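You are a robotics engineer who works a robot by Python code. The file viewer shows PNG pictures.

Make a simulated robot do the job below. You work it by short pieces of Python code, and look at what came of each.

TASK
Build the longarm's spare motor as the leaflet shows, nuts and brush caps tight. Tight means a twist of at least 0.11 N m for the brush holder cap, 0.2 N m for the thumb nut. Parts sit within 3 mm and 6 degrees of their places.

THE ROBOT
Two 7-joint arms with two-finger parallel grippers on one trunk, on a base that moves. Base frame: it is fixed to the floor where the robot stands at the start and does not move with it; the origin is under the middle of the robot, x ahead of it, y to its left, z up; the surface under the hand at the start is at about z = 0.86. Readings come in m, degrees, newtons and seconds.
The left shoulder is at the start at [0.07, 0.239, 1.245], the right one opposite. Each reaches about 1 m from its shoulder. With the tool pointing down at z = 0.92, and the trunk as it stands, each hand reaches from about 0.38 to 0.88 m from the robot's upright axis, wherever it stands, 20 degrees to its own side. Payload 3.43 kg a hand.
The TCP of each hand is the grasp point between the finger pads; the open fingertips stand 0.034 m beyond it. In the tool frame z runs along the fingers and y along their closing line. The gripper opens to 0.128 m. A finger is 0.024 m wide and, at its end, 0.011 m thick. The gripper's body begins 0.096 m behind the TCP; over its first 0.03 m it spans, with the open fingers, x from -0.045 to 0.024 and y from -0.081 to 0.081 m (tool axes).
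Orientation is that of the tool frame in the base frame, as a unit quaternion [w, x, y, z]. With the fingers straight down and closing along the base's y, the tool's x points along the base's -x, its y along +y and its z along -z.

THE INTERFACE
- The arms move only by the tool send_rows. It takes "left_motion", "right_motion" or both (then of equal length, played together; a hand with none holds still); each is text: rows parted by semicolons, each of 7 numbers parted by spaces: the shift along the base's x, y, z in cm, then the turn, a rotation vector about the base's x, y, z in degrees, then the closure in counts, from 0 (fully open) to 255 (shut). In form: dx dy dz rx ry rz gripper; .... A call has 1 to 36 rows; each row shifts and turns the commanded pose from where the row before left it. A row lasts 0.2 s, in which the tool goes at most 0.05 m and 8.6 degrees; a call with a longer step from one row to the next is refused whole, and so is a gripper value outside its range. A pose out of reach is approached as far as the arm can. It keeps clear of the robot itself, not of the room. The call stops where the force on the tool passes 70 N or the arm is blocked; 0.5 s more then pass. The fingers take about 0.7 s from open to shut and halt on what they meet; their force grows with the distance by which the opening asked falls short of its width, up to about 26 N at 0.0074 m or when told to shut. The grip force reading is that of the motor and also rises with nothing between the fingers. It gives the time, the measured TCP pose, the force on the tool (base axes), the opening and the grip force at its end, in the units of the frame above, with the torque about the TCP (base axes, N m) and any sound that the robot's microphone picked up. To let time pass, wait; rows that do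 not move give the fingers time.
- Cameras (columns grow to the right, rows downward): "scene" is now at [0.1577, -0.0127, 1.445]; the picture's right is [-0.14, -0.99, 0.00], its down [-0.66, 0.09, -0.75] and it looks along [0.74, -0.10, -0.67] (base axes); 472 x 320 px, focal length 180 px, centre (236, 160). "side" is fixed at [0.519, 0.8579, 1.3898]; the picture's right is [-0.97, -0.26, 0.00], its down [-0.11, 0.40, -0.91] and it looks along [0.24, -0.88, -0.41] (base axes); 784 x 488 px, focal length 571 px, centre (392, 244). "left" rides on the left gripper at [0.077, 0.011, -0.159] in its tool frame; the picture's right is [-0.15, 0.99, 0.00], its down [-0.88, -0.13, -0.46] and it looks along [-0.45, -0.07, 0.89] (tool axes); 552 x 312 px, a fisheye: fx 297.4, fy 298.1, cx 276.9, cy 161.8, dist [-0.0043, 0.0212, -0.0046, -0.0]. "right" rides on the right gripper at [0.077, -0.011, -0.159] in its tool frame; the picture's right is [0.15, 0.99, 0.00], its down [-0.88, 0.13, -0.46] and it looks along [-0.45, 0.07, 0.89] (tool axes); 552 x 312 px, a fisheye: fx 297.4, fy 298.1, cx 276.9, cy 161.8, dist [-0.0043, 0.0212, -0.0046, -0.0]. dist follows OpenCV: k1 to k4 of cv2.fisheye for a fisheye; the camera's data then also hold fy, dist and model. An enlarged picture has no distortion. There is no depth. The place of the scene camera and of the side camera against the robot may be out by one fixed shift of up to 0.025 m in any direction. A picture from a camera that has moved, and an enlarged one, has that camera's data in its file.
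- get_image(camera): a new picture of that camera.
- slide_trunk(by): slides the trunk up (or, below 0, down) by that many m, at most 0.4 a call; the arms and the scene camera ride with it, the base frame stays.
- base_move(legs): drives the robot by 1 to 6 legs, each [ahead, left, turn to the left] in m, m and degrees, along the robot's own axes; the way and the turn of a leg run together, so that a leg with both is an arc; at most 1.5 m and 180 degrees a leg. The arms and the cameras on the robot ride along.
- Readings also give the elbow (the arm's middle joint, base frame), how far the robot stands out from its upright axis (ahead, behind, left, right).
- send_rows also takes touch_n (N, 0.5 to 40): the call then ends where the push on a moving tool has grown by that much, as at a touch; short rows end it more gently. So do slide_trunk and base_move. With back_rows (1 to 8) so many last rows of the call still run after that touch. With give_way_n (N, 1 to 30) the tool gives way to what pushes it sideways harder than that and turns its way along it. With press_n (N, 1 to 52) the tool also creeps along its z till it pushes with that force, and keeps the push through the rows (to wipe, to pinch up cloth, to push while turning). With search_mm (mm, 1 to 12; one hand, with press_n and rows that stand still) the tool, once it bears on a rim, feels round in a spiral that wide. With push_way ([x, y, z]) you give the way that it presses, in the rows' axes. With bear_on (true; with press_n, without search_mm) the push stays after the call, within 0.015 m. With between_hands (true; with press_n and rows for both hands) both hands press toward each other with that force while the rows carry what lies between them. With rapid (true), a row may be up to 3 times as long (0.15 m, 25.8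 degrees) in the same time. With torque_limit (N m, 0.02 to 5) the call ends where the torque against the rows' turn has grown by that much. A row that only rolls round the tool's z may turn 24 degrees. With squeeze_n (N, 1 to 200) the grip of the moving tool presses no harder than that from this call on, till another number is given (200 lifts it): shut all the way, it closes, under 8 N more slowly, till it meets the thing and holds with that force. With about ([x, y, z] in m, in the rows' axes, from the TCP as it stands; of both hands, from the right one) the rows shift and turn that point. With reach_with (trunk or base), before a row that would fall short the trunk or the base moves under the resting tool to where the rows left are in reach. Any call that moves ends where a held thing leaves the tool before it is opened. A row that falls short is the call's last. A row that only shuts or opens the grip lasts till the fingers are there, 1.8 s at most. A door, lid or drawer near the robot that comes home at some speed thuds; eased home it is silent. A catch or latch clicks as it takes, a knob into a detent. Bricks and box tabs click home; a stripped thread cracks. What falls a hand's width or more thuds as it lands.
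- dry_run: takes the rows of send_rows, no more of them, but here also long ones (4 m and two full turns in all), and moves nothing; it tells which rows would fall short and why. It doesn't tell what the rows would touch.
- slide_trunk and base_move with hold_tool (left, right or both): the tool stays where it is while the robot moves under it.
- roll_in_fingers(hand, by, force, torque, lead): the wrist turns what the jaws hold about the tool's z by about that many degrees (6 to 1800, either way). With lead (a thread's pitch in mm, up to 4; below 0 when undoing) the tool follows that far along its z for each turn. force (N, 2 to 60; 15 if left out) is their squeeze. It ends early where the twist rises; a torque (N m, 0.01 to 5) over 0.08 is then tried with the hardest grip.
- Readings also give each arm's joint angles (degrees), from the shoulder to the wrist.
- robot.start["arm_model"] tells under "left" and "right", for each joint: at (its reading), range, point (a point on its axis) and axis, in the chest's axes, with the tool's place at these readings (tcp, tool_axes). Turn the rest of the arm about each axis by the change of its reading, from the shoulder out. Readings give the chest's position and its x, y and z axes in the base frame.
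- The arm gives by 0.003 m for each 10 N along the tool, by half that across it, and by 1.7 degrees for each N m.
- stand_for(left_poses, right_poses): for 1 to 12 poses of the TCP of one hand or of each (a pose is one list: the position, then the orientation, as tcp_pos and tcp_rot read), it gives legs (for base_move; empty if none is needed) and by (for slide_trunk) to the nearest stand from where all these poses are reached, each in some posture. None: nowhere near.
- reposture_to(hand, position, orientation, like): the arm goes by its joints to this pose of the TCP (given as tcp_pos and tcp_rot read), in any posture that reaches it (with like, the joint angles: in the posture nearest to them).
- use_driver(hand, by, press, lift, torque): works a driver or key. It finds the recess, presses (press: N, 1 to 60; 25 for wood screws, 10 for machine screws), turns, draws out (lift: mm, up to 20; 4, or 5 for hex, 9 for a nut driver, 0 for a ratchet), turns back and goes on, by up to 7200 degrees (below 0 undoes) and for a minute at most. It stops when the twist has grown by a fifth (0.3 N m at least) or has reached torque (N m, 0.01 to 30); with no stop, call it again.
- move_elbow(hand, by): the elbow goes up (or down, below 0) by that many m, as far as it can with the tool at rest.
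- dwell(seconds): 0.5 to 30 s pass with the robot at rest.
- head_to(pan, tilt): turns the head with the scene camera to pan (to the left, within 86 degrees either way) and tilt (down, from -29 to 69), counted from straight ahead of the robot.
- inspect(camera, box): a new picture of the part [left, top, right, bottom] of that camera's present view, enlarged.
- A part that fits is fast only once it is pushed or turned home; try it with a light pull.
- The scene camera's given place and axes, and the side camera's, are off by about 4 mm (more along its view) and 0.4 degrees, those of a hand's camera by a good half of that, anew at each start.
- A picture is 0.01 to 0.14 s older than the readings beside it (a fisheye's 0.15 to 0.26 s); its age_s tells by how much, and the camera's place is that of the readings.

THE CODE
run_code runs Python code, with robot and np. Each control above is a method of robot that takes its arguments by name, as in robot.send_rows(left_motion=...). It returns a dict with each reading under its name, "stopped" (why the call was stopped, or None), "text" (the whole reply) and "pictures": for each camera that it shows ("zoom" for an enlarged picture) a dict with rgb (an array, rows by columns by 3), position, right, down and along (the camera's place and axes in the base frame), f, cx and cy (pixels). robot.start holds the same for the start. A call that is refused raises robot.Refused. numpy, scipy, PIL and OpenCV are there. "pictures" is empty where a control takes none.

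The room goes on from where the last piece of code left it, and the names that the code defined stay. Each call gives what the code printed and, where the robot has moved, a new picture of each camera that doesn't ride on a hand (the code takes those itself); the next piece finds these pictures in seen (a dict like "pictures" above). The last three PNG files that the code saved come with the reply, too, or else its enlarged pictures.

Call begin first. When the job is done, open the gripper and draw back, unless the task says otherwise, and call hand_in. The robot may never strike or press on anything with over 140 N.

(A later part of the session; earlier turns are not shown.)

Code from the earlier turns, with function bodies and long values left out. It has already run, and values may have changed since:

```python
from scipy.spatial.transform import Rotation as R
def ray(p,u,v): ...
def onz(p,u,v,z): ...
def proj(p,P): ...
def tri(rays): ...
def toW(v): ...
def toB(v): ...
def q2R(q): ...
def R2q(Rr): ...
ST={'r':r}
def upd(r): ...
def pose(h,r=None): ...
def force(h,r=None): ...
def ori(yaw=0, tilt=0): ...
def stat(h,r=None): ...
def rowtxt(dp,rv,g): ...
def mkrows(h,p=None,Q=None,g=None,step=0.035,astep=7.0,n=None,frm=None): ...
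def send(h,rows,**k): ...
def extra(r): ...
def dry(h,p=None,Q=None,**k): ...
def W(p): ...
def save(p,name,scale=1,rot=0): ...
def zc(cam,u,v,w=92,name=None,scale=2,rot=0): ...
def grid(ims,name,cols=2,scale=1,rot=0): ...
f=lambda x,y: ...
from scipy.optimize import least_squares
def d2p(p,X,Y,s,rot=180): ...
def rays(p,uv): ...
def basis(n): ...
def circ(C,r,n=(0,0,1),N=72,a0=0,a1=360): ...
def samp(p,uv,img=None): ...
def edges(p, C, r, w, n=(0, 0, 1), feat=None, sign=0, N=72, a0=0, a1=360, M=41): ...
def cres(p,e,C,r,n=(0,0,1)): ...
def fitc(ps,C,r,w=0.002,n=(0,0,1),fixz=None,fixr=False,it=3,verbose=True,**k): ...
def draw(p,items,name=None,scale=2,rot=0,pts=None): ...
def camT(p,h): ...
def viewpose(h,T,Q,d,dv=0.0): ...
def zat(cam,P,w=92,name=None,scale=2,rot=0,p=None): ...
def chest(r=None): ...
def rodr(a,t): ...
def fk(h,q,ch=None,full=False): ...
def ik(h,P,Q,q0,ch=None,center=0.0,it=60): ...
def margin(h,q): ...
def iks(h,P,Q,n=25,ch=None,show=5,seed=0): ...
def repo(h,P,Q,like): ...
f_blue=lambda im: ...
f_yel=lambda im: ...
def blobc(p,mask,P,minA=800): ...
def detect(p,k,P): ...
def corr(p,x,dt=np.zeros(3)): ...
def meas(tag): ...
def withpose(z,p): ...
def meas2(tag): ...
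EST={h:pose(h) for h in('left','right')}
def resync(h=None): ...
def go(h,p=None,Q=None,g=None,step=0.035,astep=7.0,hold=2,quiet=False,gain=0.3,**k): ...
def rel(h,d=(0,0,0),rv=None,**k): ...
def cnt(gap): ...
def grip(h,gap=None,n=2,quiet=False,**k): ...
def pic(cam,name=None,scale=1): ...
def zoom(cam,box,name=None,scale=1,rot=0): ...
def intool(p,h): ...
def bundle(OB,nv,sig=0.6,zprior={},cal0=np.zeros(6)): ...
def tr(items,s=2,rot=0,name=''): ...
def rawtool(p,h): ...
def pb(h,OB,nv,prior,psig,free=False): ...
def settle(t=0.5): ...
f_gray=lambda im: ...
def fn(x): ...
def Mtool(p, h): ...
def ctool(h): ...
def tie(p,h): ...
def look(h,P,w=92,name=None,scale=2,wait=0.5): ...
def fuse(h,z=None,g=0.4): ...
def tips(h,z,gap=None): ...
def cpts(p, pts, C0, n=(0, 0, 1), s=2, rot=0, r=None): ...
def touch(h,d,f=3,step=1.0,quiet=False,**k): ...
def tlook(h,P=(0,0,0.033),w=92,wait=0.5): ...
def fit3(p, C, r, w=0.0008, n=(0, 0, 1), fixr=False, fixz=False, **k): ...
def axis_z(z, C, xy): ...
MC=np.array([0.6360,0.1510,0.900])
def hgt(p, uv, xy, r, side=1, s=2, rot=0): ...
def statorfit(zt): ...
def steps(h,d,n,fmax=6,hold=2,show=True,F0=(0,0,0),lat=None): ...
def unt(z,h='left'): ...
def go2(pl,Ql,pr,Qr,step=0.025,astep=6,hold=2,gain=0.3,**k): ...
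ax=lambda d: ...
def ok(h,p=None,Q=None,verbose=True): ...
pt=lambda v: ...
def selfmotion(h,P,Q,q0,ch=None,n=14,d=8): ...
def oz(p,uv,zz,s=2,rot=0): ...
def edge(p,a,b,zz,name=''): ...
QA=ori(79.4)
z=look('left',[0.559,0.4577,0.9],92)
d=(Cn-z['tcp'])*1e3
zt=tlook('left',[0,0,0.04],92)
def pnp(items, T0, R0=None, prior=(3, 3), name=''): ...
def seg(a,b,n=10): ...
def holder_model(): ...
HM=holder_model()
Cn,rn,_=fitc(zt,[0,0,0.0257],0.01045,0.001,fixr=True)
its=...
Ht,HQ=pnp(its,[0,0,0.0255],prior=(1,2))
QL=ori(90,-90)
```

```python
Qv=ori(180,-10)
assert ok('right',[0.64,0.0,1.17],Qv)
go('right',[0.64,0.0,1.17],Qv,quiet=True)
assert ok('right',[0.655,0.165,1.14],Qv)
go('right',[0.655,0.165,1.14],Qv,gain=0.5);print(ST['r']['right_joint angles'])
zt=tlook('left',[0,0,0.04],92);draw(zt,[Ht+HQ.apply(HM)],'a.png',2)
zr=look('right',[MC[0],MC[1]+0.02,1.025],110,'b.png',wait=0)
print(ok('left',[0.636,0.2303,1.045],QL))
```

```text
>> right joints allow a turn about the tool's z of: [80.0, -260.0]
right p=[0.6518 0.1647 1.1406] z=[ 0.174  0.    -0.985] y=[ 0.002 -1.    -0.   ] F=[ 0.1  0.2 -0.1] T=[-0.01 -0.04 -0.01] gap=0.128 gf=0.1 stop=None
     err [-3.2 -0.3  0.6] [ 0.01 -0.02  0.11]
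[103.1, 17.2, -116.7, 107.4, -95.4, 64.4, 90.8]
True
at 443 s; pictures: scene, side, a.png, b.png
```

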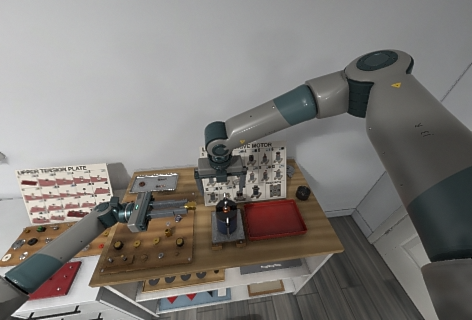

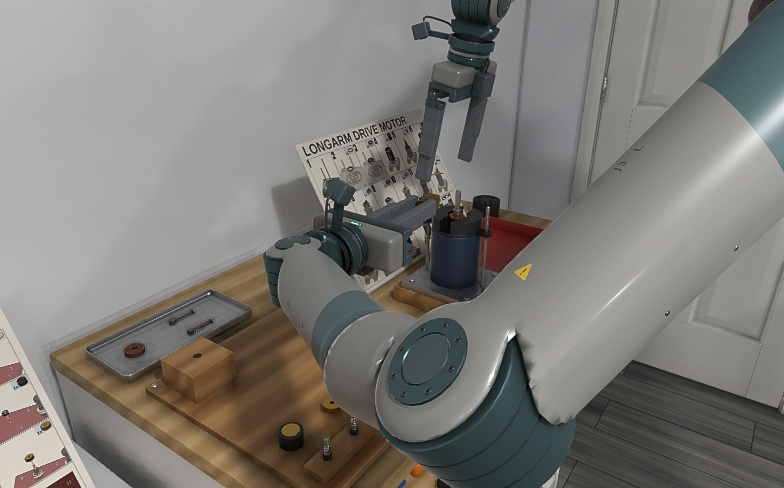

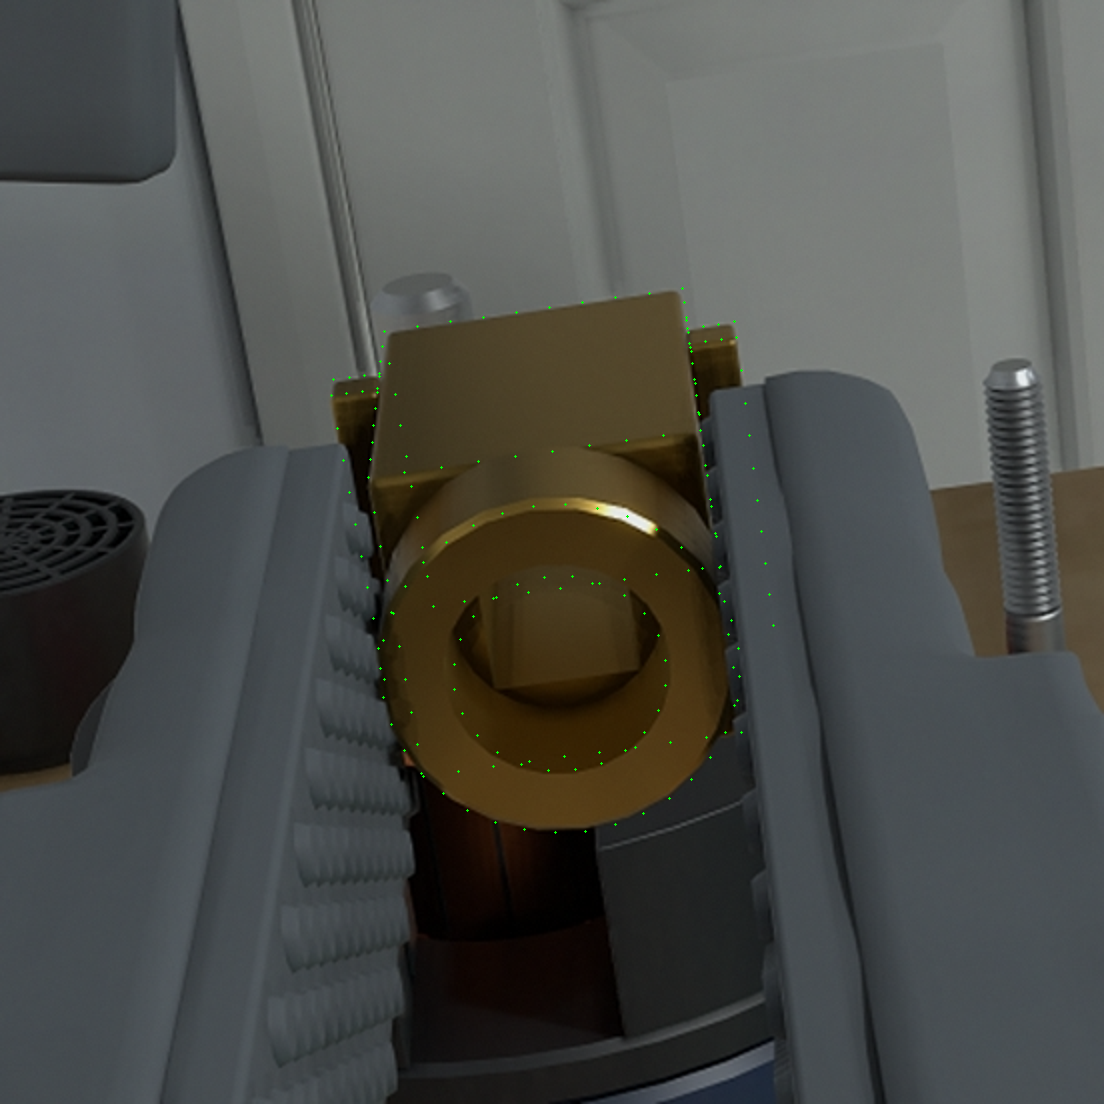

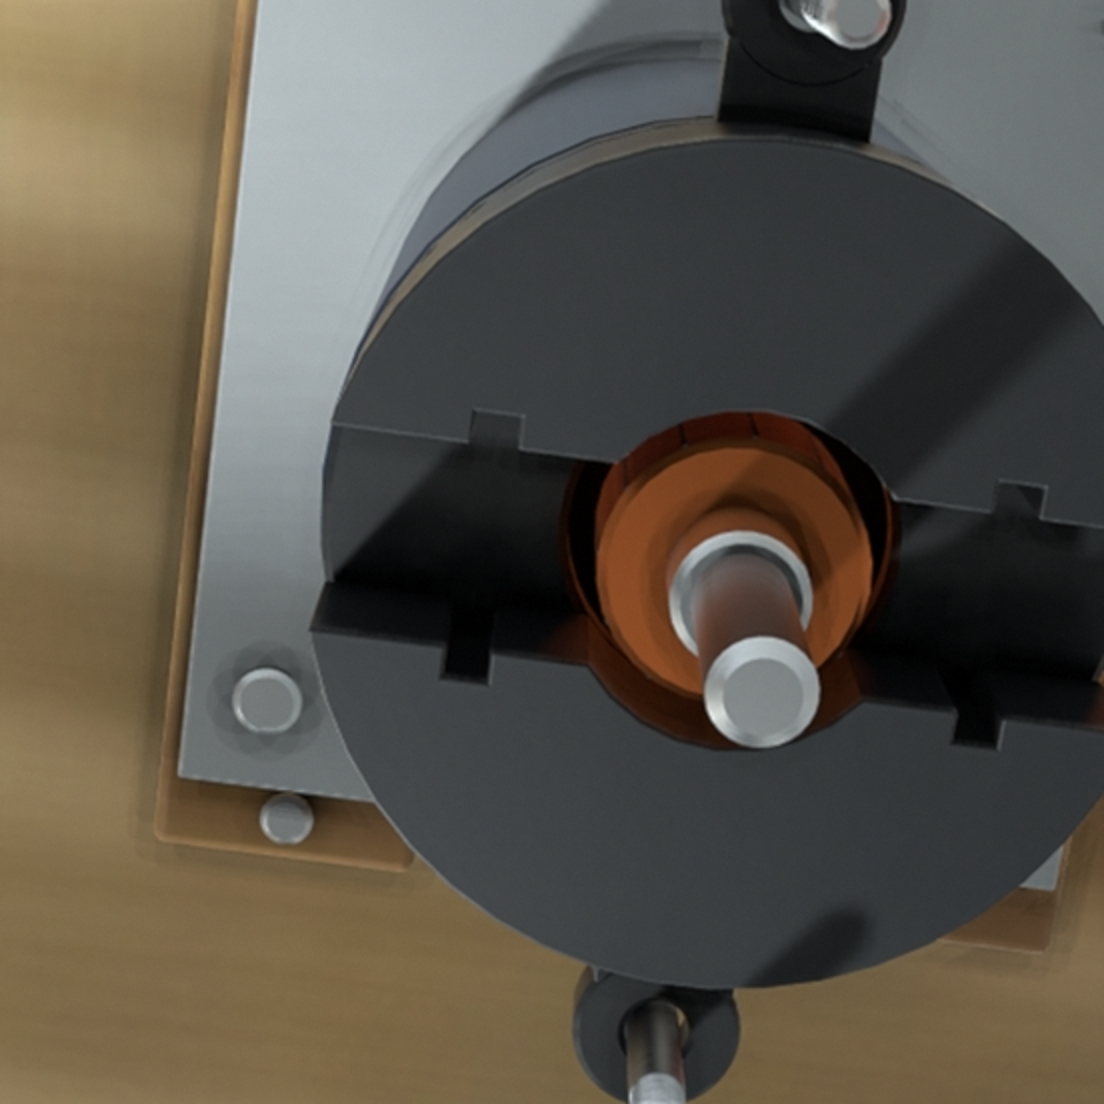

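```python
G={k:oz(zr,uv,1.025) for k,uv in{'f1':(473,410),'f2':(524,415),'n1':(441,680),'n2':(490,685),'cf':(332,423),'cn':(310,630),'rf1':(998,480),'rf2':(1048,486),'rn1':(951,743),'rn2':(998,749)}.items()}
for k in G: print(k,(G[k]*1e3).round(2))
gL=(G['f1']+G['f2']+G['n1']+G['n2'])/4;gR=(G['rf1']+G['rf2']+G['rn1']+G['rn2'])/4;print(gL,gR,np.degrees(np.arctan2(*(gL-gR)[[0,1]])))
go('left',[0.636,0.30,1.05],QL,step=0.015,quiet=True)
go('left',[0.6363,0.2305,1.044],QL,step=0.012,gain=0.5,quiet=True)
go('left',[0.6363,0.2305,1.0385],QL,step=0.003,gain=0.4)
def hw(z): return lambda m:z['tcp']+(Ht+HQ.apply(np.atleast_2d(m)))@z['M'].T
Ht=np.array([-0.0005,0,0.0255]);HQ=R.identity()
z=look('left',[0.636,0.18,1.03],92);draw(z,[hw(z)(HM),np.array(list(G.values()))],'a.png',2)
zr=look('right',[MC[0],MC[1]+0.03,1.03],92,wait=0);draw(zr,[hw(z)(HM),np.array(list(G.values()))],'b.png',2);
```

```text
f1 [ 650.51  180.89 1025.  ]
f2 [ 650.73  175.8  1025.  ]
n1 [ 622.41  180.54 1025.  ]
n2 [ 622.58  175.51 1025.  ]
cf [ 647.22  194.59 1025.  ]
cn [ 625.78  194.36 1025.  ]
rf1 [ 650.96  127.71 1025.  ]
rf2 [ 651.07  122.59 1025.  ]
rn1 [ 623.05  127.52 1025.  ]
rn2 [ 623.09  122.57 1025.  ]
[0.6366 0.1782 1.025 ] [0.637  0.1251 1.025 ] -0.5285655075980893
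  >> left joints allow a turn about the tool's z of: [260.0, -110.0]
left p=[0.6363 0.2285 1.0387] z=[-0.006 -1.     0.004] y=[-1.     0.006 -0.004] F=[-0.5 -0.  -0.5] T=[ 0.02  0.03 -0.02] gap=0.0197 gf=20.8 stop=None
     err [ 0.  -2.   0.2] [-0.25 -0.22 -0.33]
at 449 s; pictures: scene, side, a.png, b.png
```

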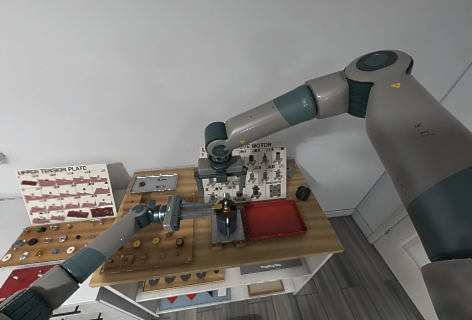

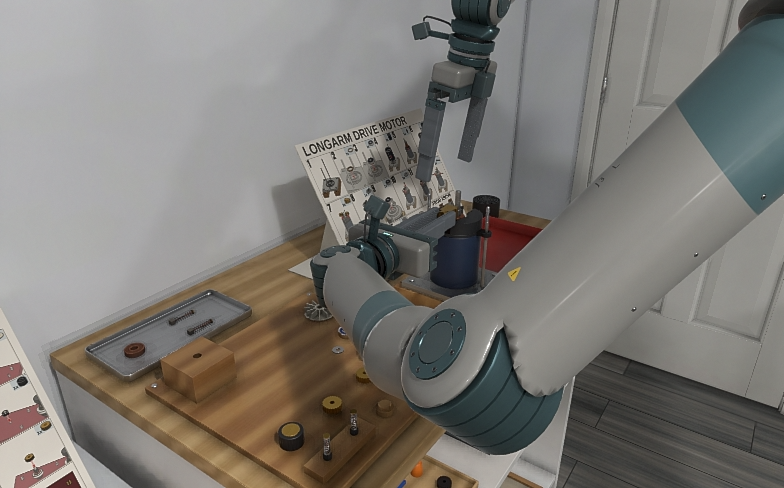

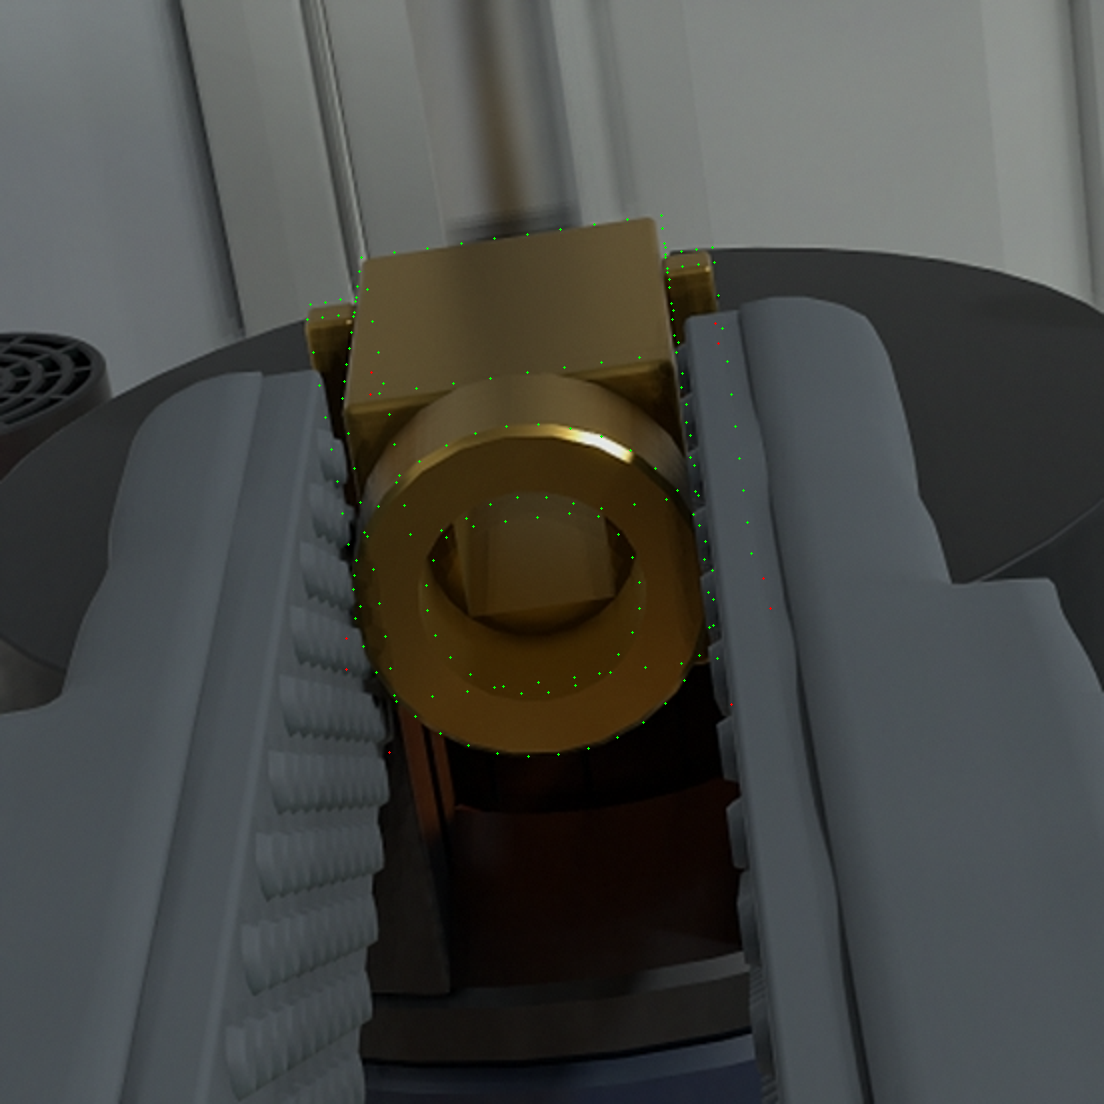

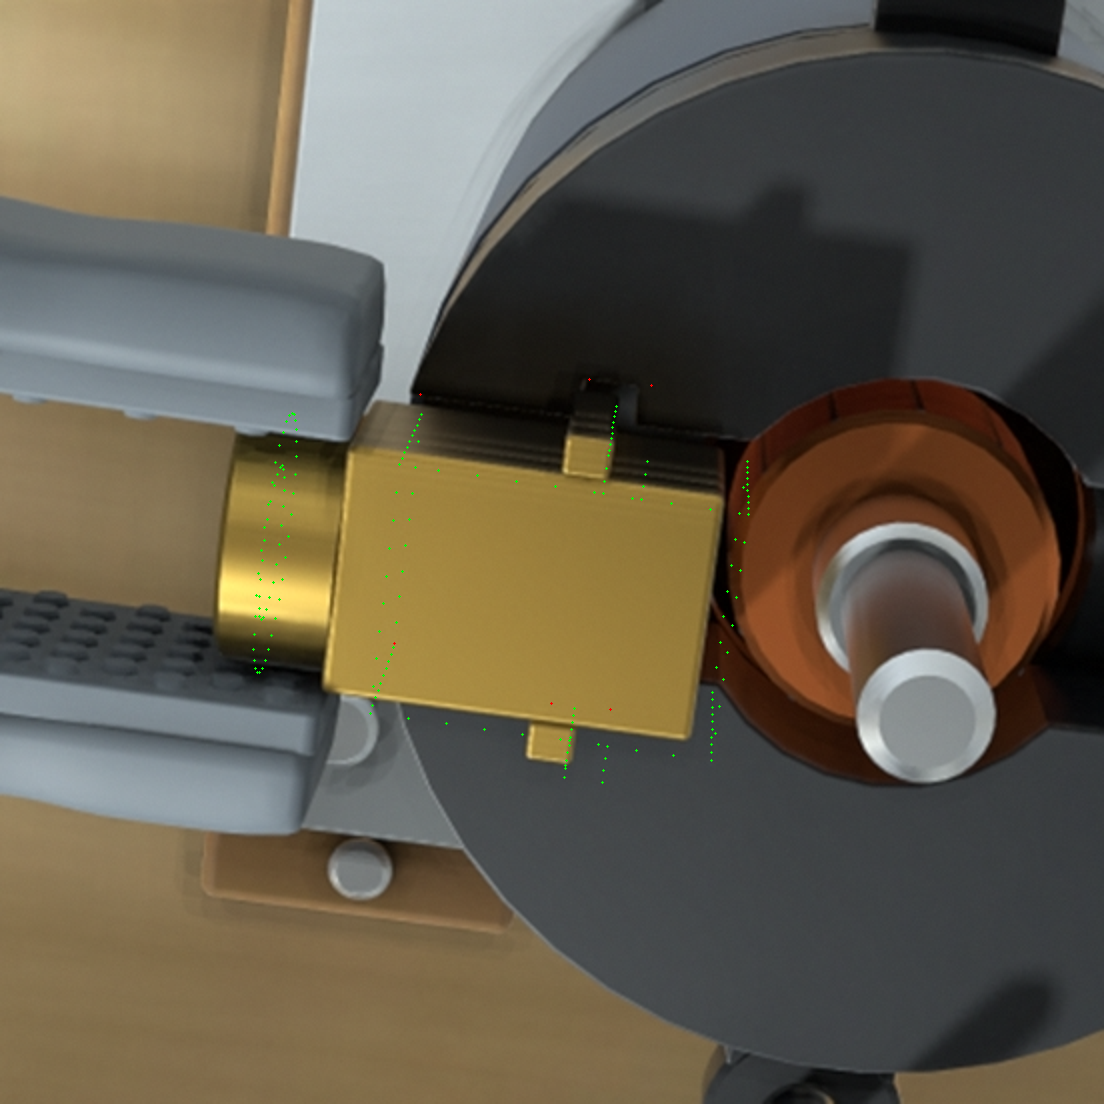

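```python
zt_=1.0385+0.010-0.0005
Hc={k:oz(zr,uv,zt_) for k,uv in{'of':(349,447),'if':(721,492),'in':(690,740),'on':(325,690),'rf1':(568,433),'rf2':(612,438),'rn1':(527,760),'rn2':(569,764)}.items()}
for k in Hc: print(k,(Hc[k]*1e3).round(2))
for k,uv in{'cf':(412,398),'g1':(583,378),'g2':(640,384),'if':(748,439),'in':(718,683),'shaft':(926,715)}.items(): print(k,(oz(zr,uv,1.025 if k!='shaft' else 1.0695)*1e3).round(2))
rib=(Hc['rf1']+Hc['rf2']+Hc['rn1']+Hc['rn2'])/4;print('rib',rib*1e3)
d=Hc['of']+Hc['on']-Hc['if']-Hc['in'];print('yaw',-np.degrees(np.arctan2(d[0],d[1])))
Cc,_,_=fitc(zr,[0.6368,0.1525,1.025],0.044,0.002,fixr=True,fixz=True)
im=np.clip((zr['rgb'].astype(float)/255)**0.55*255,0,255).astype(np.uint8)[150:330,180:400];save(im,'a.png',5)
```

```text
of [ 646.9   198.21 1048.  ]
if [ 647.45  169.55 1048.  ]
in [ 627.43  169.19 1048.  ]
on [ 627.48  197.96 1048.  ]
rf1 [ 650.35  181.78 1048.  ]
rf2 [ 650.45  178.4  1048.  ]
rn1 [ 624.01  181.66 1048.  ]
rn2 [ 624.15  178.35 1048.  ]
cf [ 646.85  195.28 1025.  ]
g1 [ 650.52  181.48 1025.  ]
g2 [ 650.69  176.74 1025.  ]
if [ 647.38  167.21 1025.  ]
in [ 626.16  166.75 1025.  ]
shaft [ 637.84  153.3  1069.5 ]
rib [ 637.2409  180.0493 1048.    ]
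yaw 0.4963308339256654
circle [0.637  0.1527 1.025 ] dia 88.0 mad 0.132 n 42
at 449 s; pictures: a.png
```

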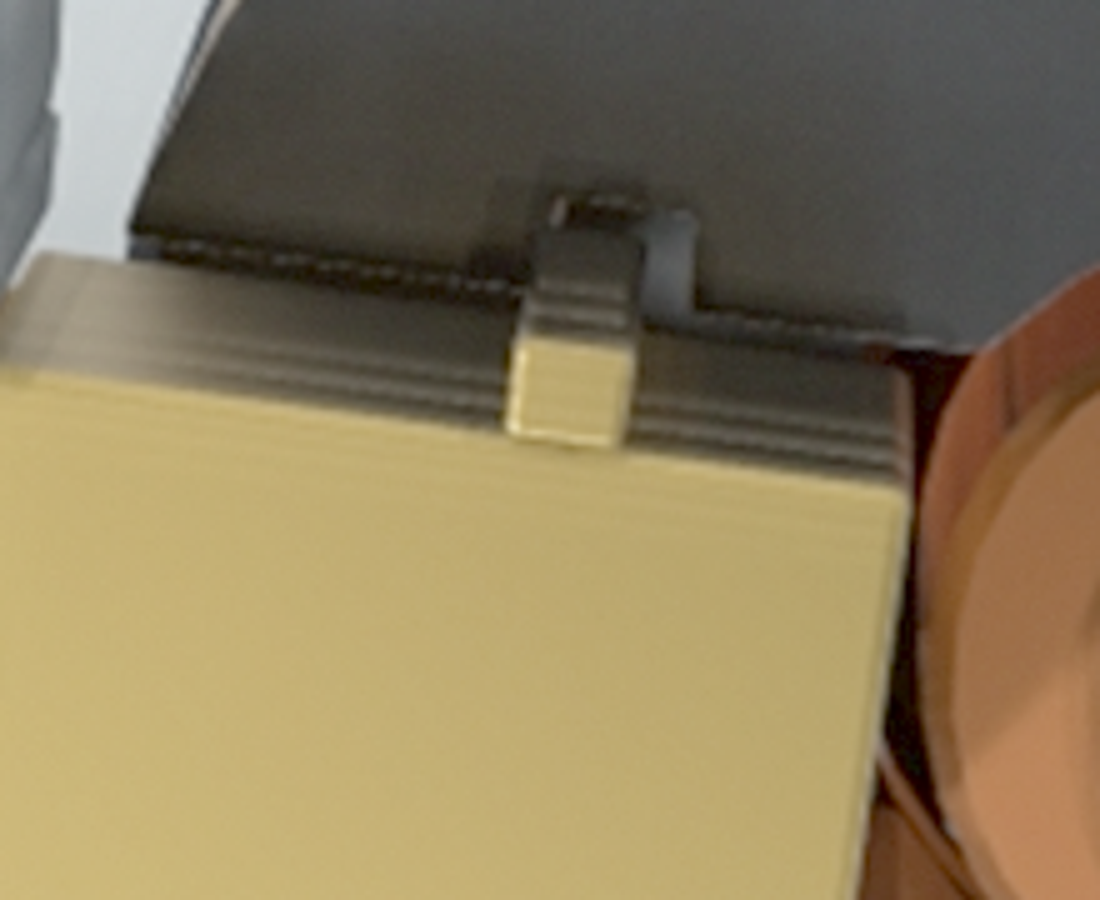

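```python
def rot_about(h,rv,ptool,d=(0,0,0),**k):
    p,Q=EST[h];c=p+Q.apply(ptool);dR=R.from_rotvec(rv,degrees=True)
    k.setdefault('gain',0.0);return go(h,c+dR.apply(p-c)+np.array(d)*1e-3,dR*Q,**k)
rot_about('left',[0,0,0.4],[0,0,0.052],d=[-0.6,-0.9,-1.5],quiet=True)
o=steps('left',[0,0,-1],7,2.5,F0=[0,0,-0.6],lat=3)
zr=look('right',[MC[0],MC[1]+0.03,1.03],92,'b.png')
```

```text
0 cmd [ 635.3  228.8 1036.1] meas [ 634.9  228.1 1036.4] F [ 0.6 -0.3 -1. ] T [0.06 0.02 0.04]  
1 cmd [ 635.3  228.8 1035.1] meas [ 635.   227.8 1036.2] F [ 0.3 -0.  -1. ] T [ 0.02  0.04 -0.05]  
2 cmd [ 635.3  228.8 1034.1] meas [ 634.9  227.6 1035.1] F [-0.   0.  -0.4] T [ 0.05  0.03 -0.02]  
3 cmd [ 635.3  228.8 1033.1] meas [ 634.5  228.9 1032.7] F [ 0.1 -0.  -1. ] T [ 0.03  0.02 -0.01]  
4 cmd [ 635.3  228.8 1032.1] meas [ 634.9  229.3 1031. ] F [ 0.1 -0.5 -0.7] T [ 0.01 -0.01  0.  ]  
5 cmd [ 635.3  228.8 1031.1] meas [ 635.3  230.1 1032. ] F [ 0.   0.1 -0.8] T [0.01 0.04 0.  ]  
6 cmd [ 635.3  228.8 1030.1] meas [ 634.7  228.2 1029.4] F [-0.1 -0.2 -0.7] T [ 0.05 -0.   -0.02]
at 455 s; pictures: scene, side, b.png
```

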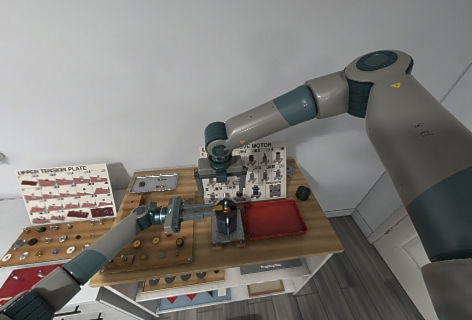

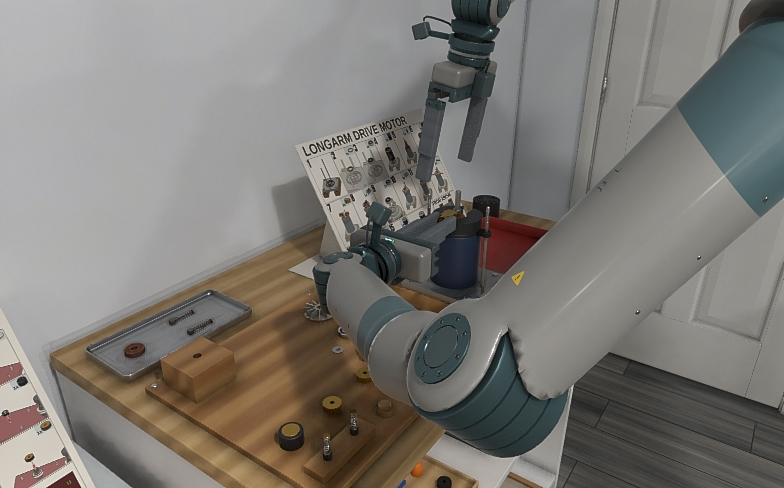

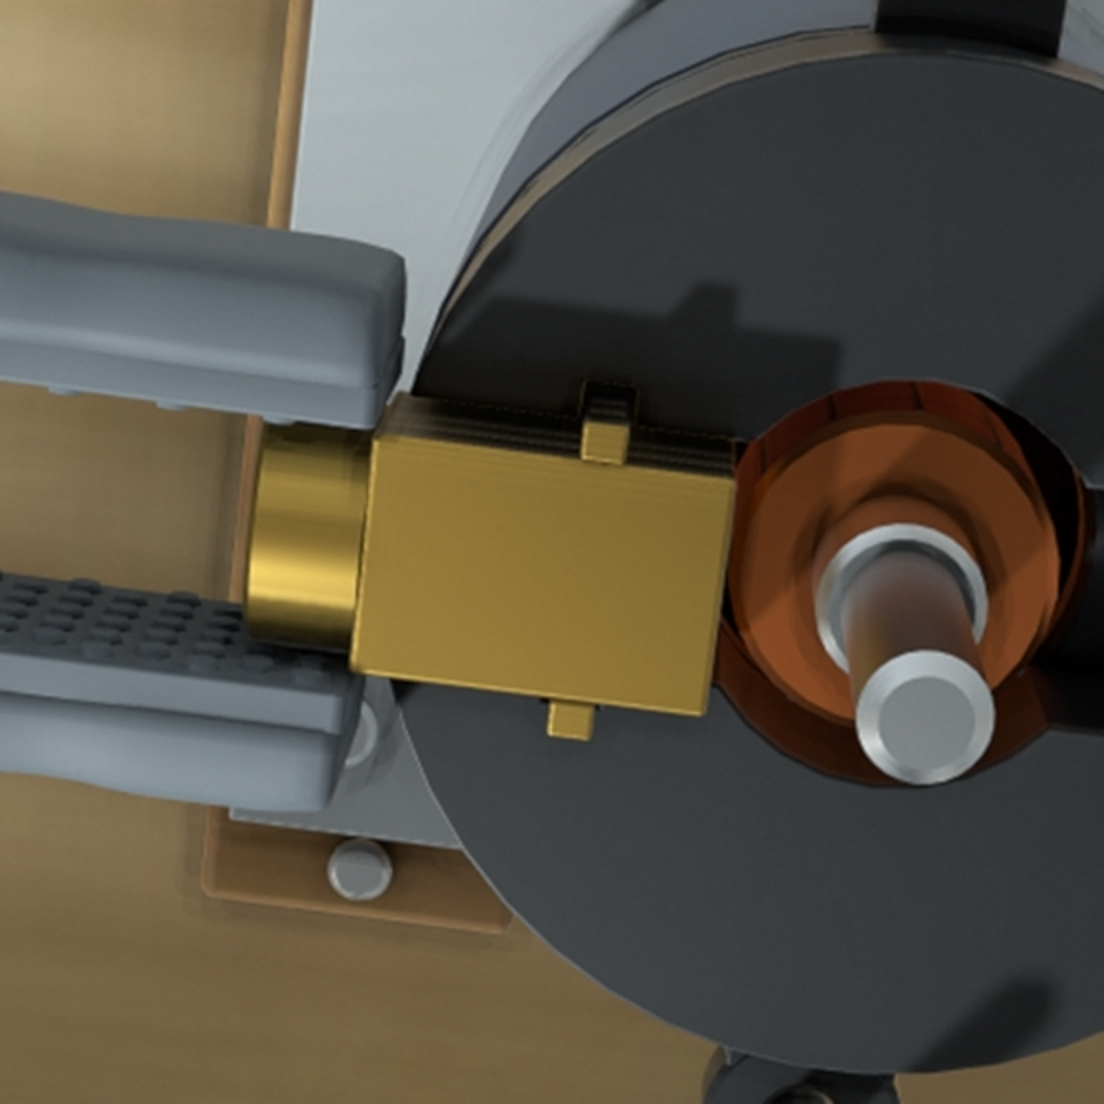

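```python
o=steps('left',[0,0,-2.5],5,2,F0=[0,0,-0.7],lat=3)
if force('left')[2]<1: o=steps('left',[0,0,-0.8],8,1.8,F0=[0,0,-0.7],lat=3)
zr=look('right',[MC[0],MC[1]+0.03,1.02],92,'b.png')
z=look('left',[0.636,0.19,1.015],92,'a.png',wait=0)
```

```text
0 cmd [ 635.3  228.8 1027.6] meas [ 636.4  228.9 1027.4] F [-0.4  0.2 -0.5] T [ 0.05 -0.    0.  ]  
1 cmd [ 635.3  228.8 1025.1] meas [ 635.6  229.5 1025.3] F [ 0.  -0.  -0.6] T [ 0.05 -0.    0.05]  
2 cmd [ 635.3  228.8 1022.6] meas [ 634.6  229.9 1022. ] F [ 0.6 -0.3 -0.6] T [ 0.08 -0.05  0.13]  
3 cmd [ 635.3  228.8 1020.1] meas [ 634.2  229.  1019.7] F [ 1.8  0.3 -0.3] T [0.01 0.01 0.08]  
4 cmd [ 635.3  228.8 1017.6] meas [ 634.5  229.4 1017.6] F [ 2.2  0.4 -0.3] T [0.05 0.01 0.08]  
0 cmd [ 635.3  228.8 1016.8] meas [ 634.4  229.4 1017.5] F [ 2.5  0.3 -0.2] T [-0.01 -0.01  0.11]  
1 cmd [ 635.3  228.8 1016. ] meas [ 634.4  228.5 1016.6] F [1.3 0.2 0.2] T [0.01 0.   0.04]  
2 cmd [ 635.3  228.8 1015.2] meas [ 634.5  228.5 1016.5] F [0.3 0.6 2.3] T [-0.07  0.03  0.02]
at 462 s; pictures: scene, side, b.png, a.png
```

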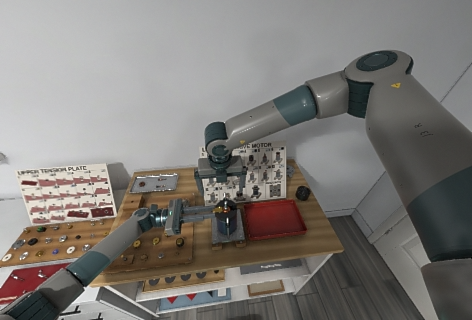

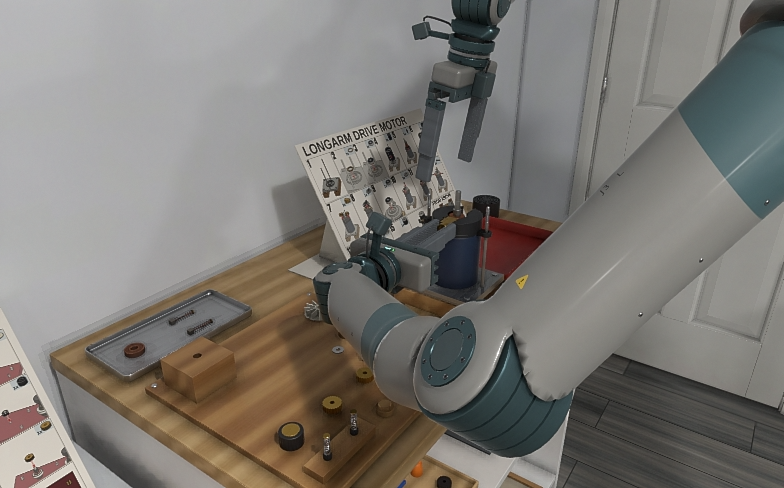

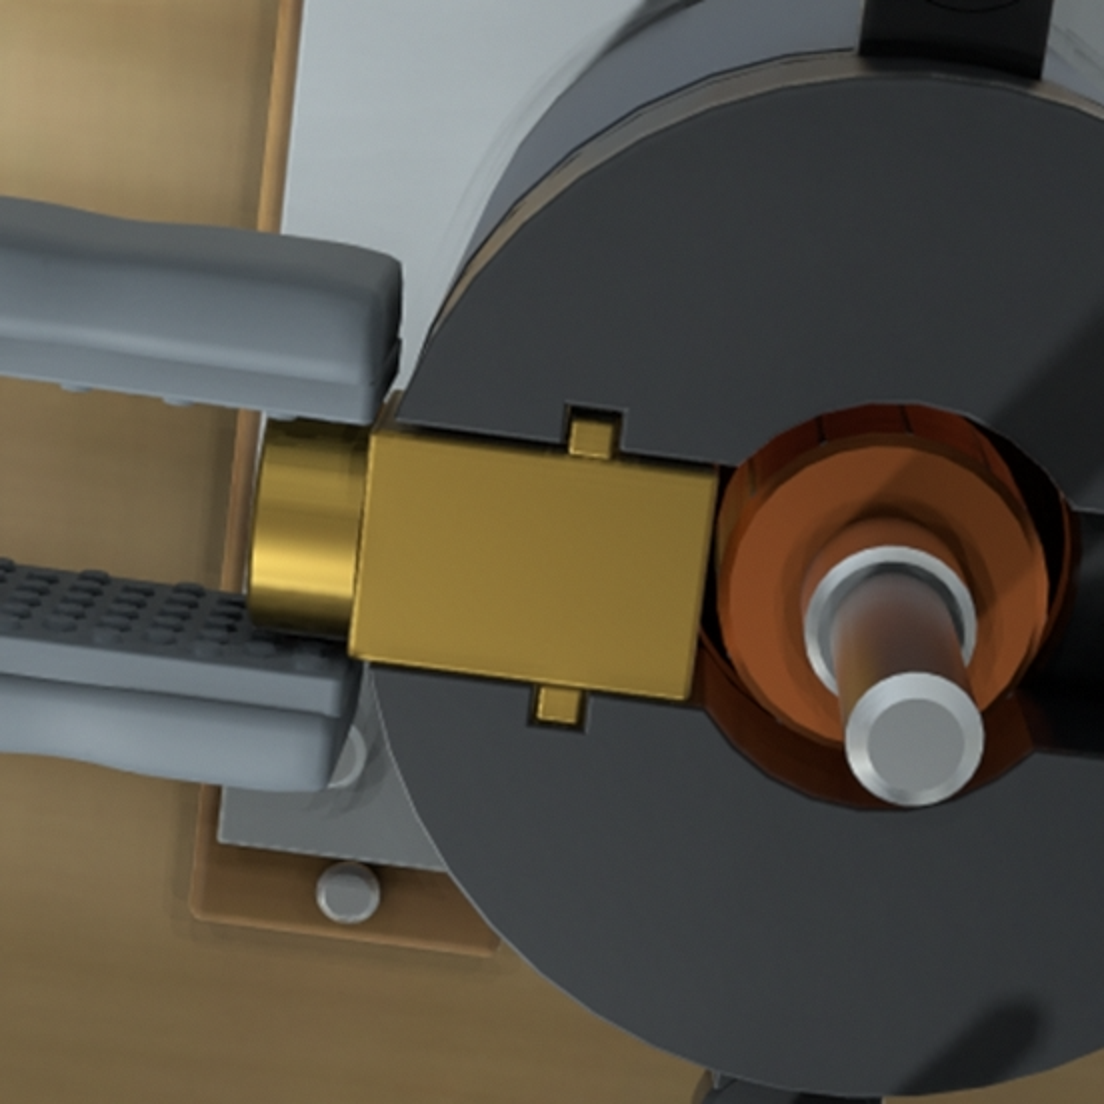

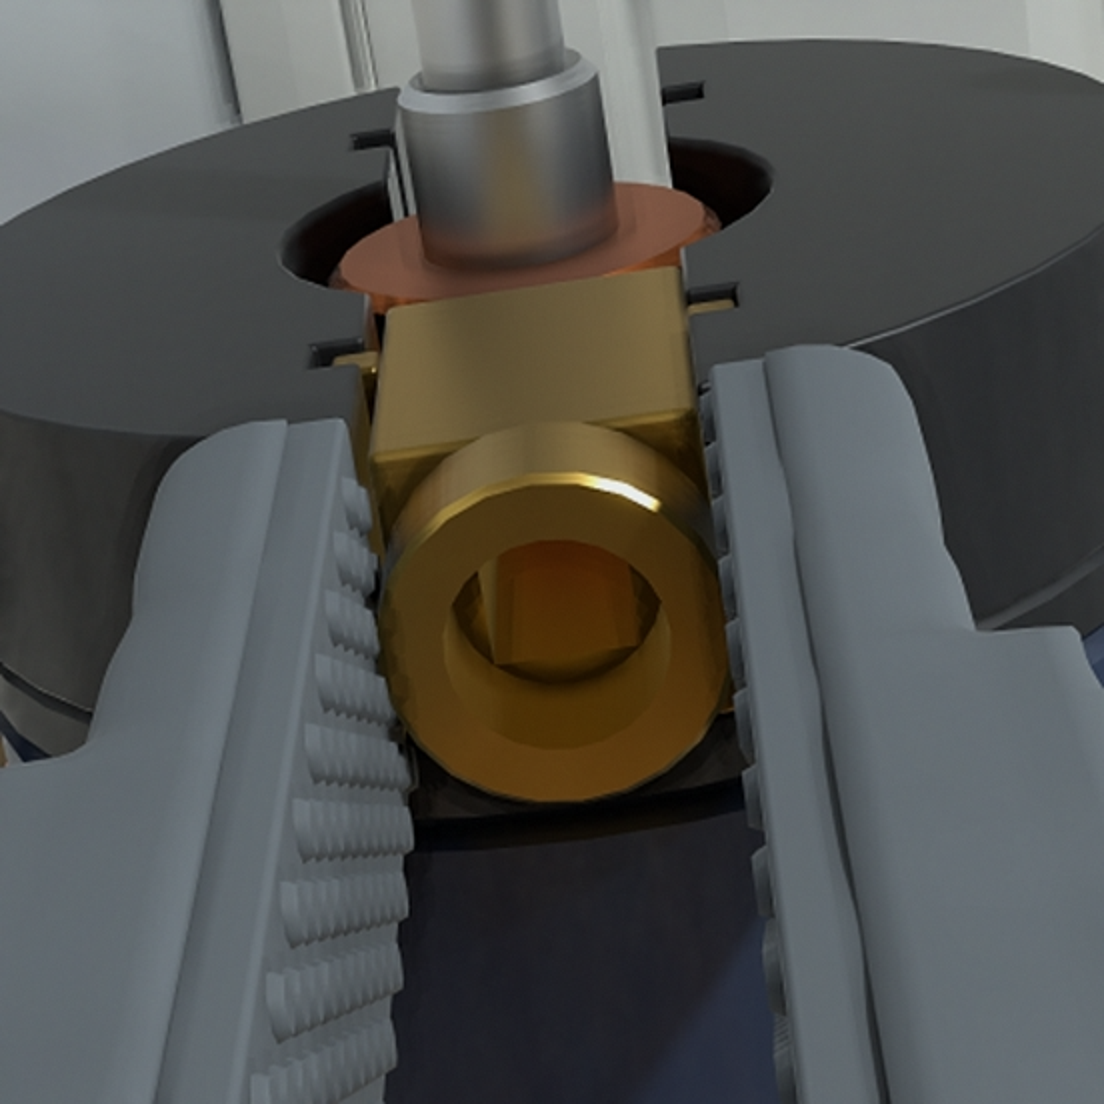

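```python
rel('left',[0,0,0.7],quiet=True)
grip('left',0.034,n=4,quiet=True)
rel('left',[0,40,0],step=0.01,quiet=True)
z=look('left',[0.636,0.2,1.015],92,'a.png')
go('left',[0.60,0.40,1.10],QL,quiet=True)
assert ok('left',[0.55,0.68,1.15],ori(0))
go('left',[0.55,0.68,1.15],ori(0),quiet=True)
QB=ori(193.8)
print(ok('right',[0.637,0.403,1.14],QB))
r=robot.dry_run(right_motion='; '.join(mkrows('right',[0.637,0.403,1.14],QB,n=6,frm=EST['right'])+mkrows('right',[0.637,0.403,0.935],QB,n=6,frm=(np.array([0.637,0.403,1.14]),QB))));print(r['text'])
print(ik('right',np.array([0.637,0.403,0.935]),QB,ST['r']['right_joint angles'],center=0.3))
```

```text
left p=[0.5974 0.4021 1.1018] z=[ 0.004 -1.     0.   ] y=[-1.    -0.004 -0.003] F=[-0.9  0.8  0.6] T=[-0.03  0.02  0.02] gap=0.0341 gf=0.1 stop=None
     err [-2.6  2.1  1.8] [-0.03 -0.18  0.26]
True
every row is in reach
(array([  67.8676,  -15.9557, -101.7966,   52.7493, -104.2375,   73.1357,   59.3831]), np.float64(4.536862108816447e-16))
at 472 s; pictures: scene, side, a.png
```

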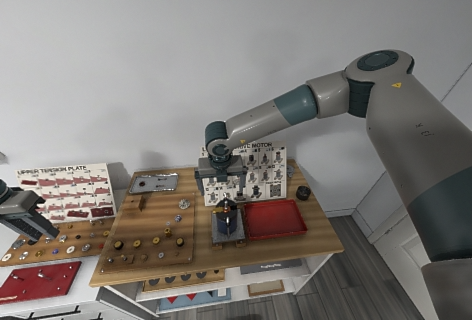

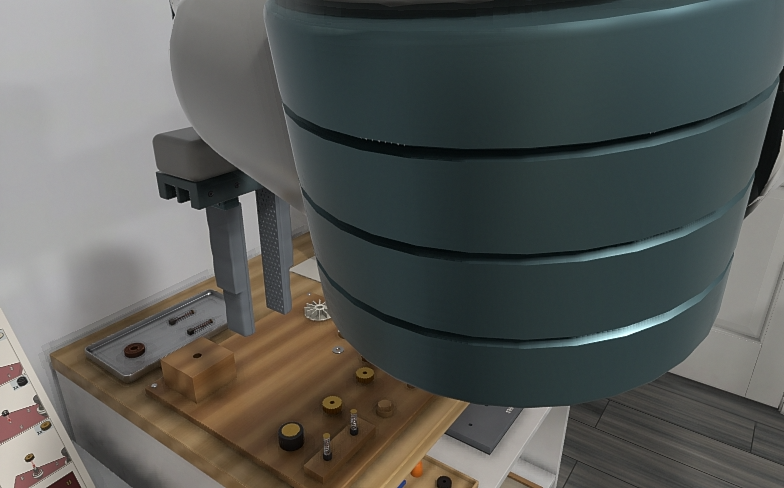

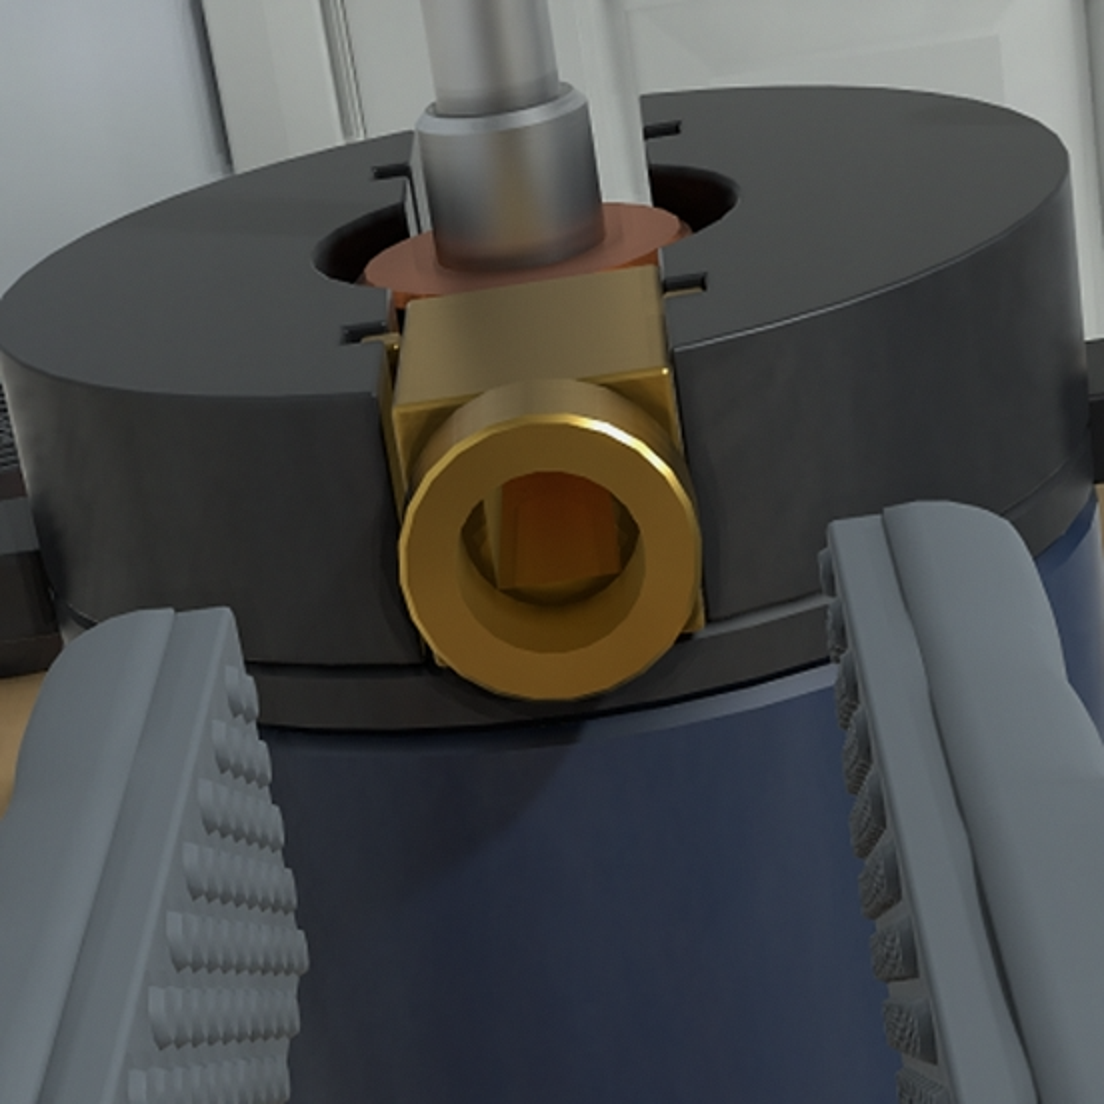

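```python
def clear(h,P=(0.636,0.151,1.07)):
    pts=fk(h,ST['r'][h+'_joint angles'],None,True)[2];P=np.array(P);d=[]
    for a,b in((pts[1],pts[3]),(pts[3],pts[5])):
        t=np.clip((P-a)@(b-a)/((b-a)@(b-a)),0,1);d.append(np.linalg.norm(a+t*(b-a)-P))
    print(h,'q',ST['r'][h+'_joint angles'],'elbow',pts[3].round(3),'link distances',np.round(d,3))
go('right',[0.637,0.403,1.14],QB,g=cnt(0.032),quiet=True);clear('right')
go('right',[0.637,0.403,1.02],QB,step=0.02,quiet=True,gain=0.5);clear('right')
go('right',[0.637,0.403,0.953],QB,step=0.012,gain=0.5);clear('right')
z=look('right',[0.637,0.403,0.895],92)
draw(z,tips('right',z),'a.png',2);print((z['tcp_pic']-z['tcp'])*1e3)
```

```text
right p=[0.6387 0.4006 1.1411] z=[ 0.002 -0.001 -1.   ] y=[ 0.243 -0.97   0.002] F=[ 0.4  0.9 -0. ] T=[ 0.03  0.03 -0.03] gap=0.0321 gf=0.0 stop=None
     err [ 1.7 -2.4  1.1] [-0.08 -0.14  0.24]
right q [95.7, -12.3, -107.3, 71.4, -78.8, 74.3, 67.5] elbow [0.553 0.082 1.464] link distances [0.408 0.365]
right q [84.9, -14.9, -113.7, 64.6, -85.0, 67.6, 65.7] elbow [0.546 0.099 1.383] link distances [0.33  0.273]
  >> right joints allow a turn about the tool's z of: [110.0, -230.0]
right p=[0.6378 0.4024 0.9537] z=[ 0.001 -0.002 -1.   ] y=[ 0.243 -0.97   0.002] F=[ 0.4 -0.2 -0.4] T=[-0.    0.01  0.05] gap=0.0321 gf=0.1 stop=None
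     err [ 0.8 -0.6  0.7] [-0.11 -0.03  0.24]
right q [78.2, -16.9, -116.6, 57.7, -87.6, 64.3, 62.9] elbow [0.532 0.112 1.336] link distances [0.288 0.227]
[ 0.0028 -1.5782 -0.6732]
at 479 s; pictures: scene, side, a.png
```

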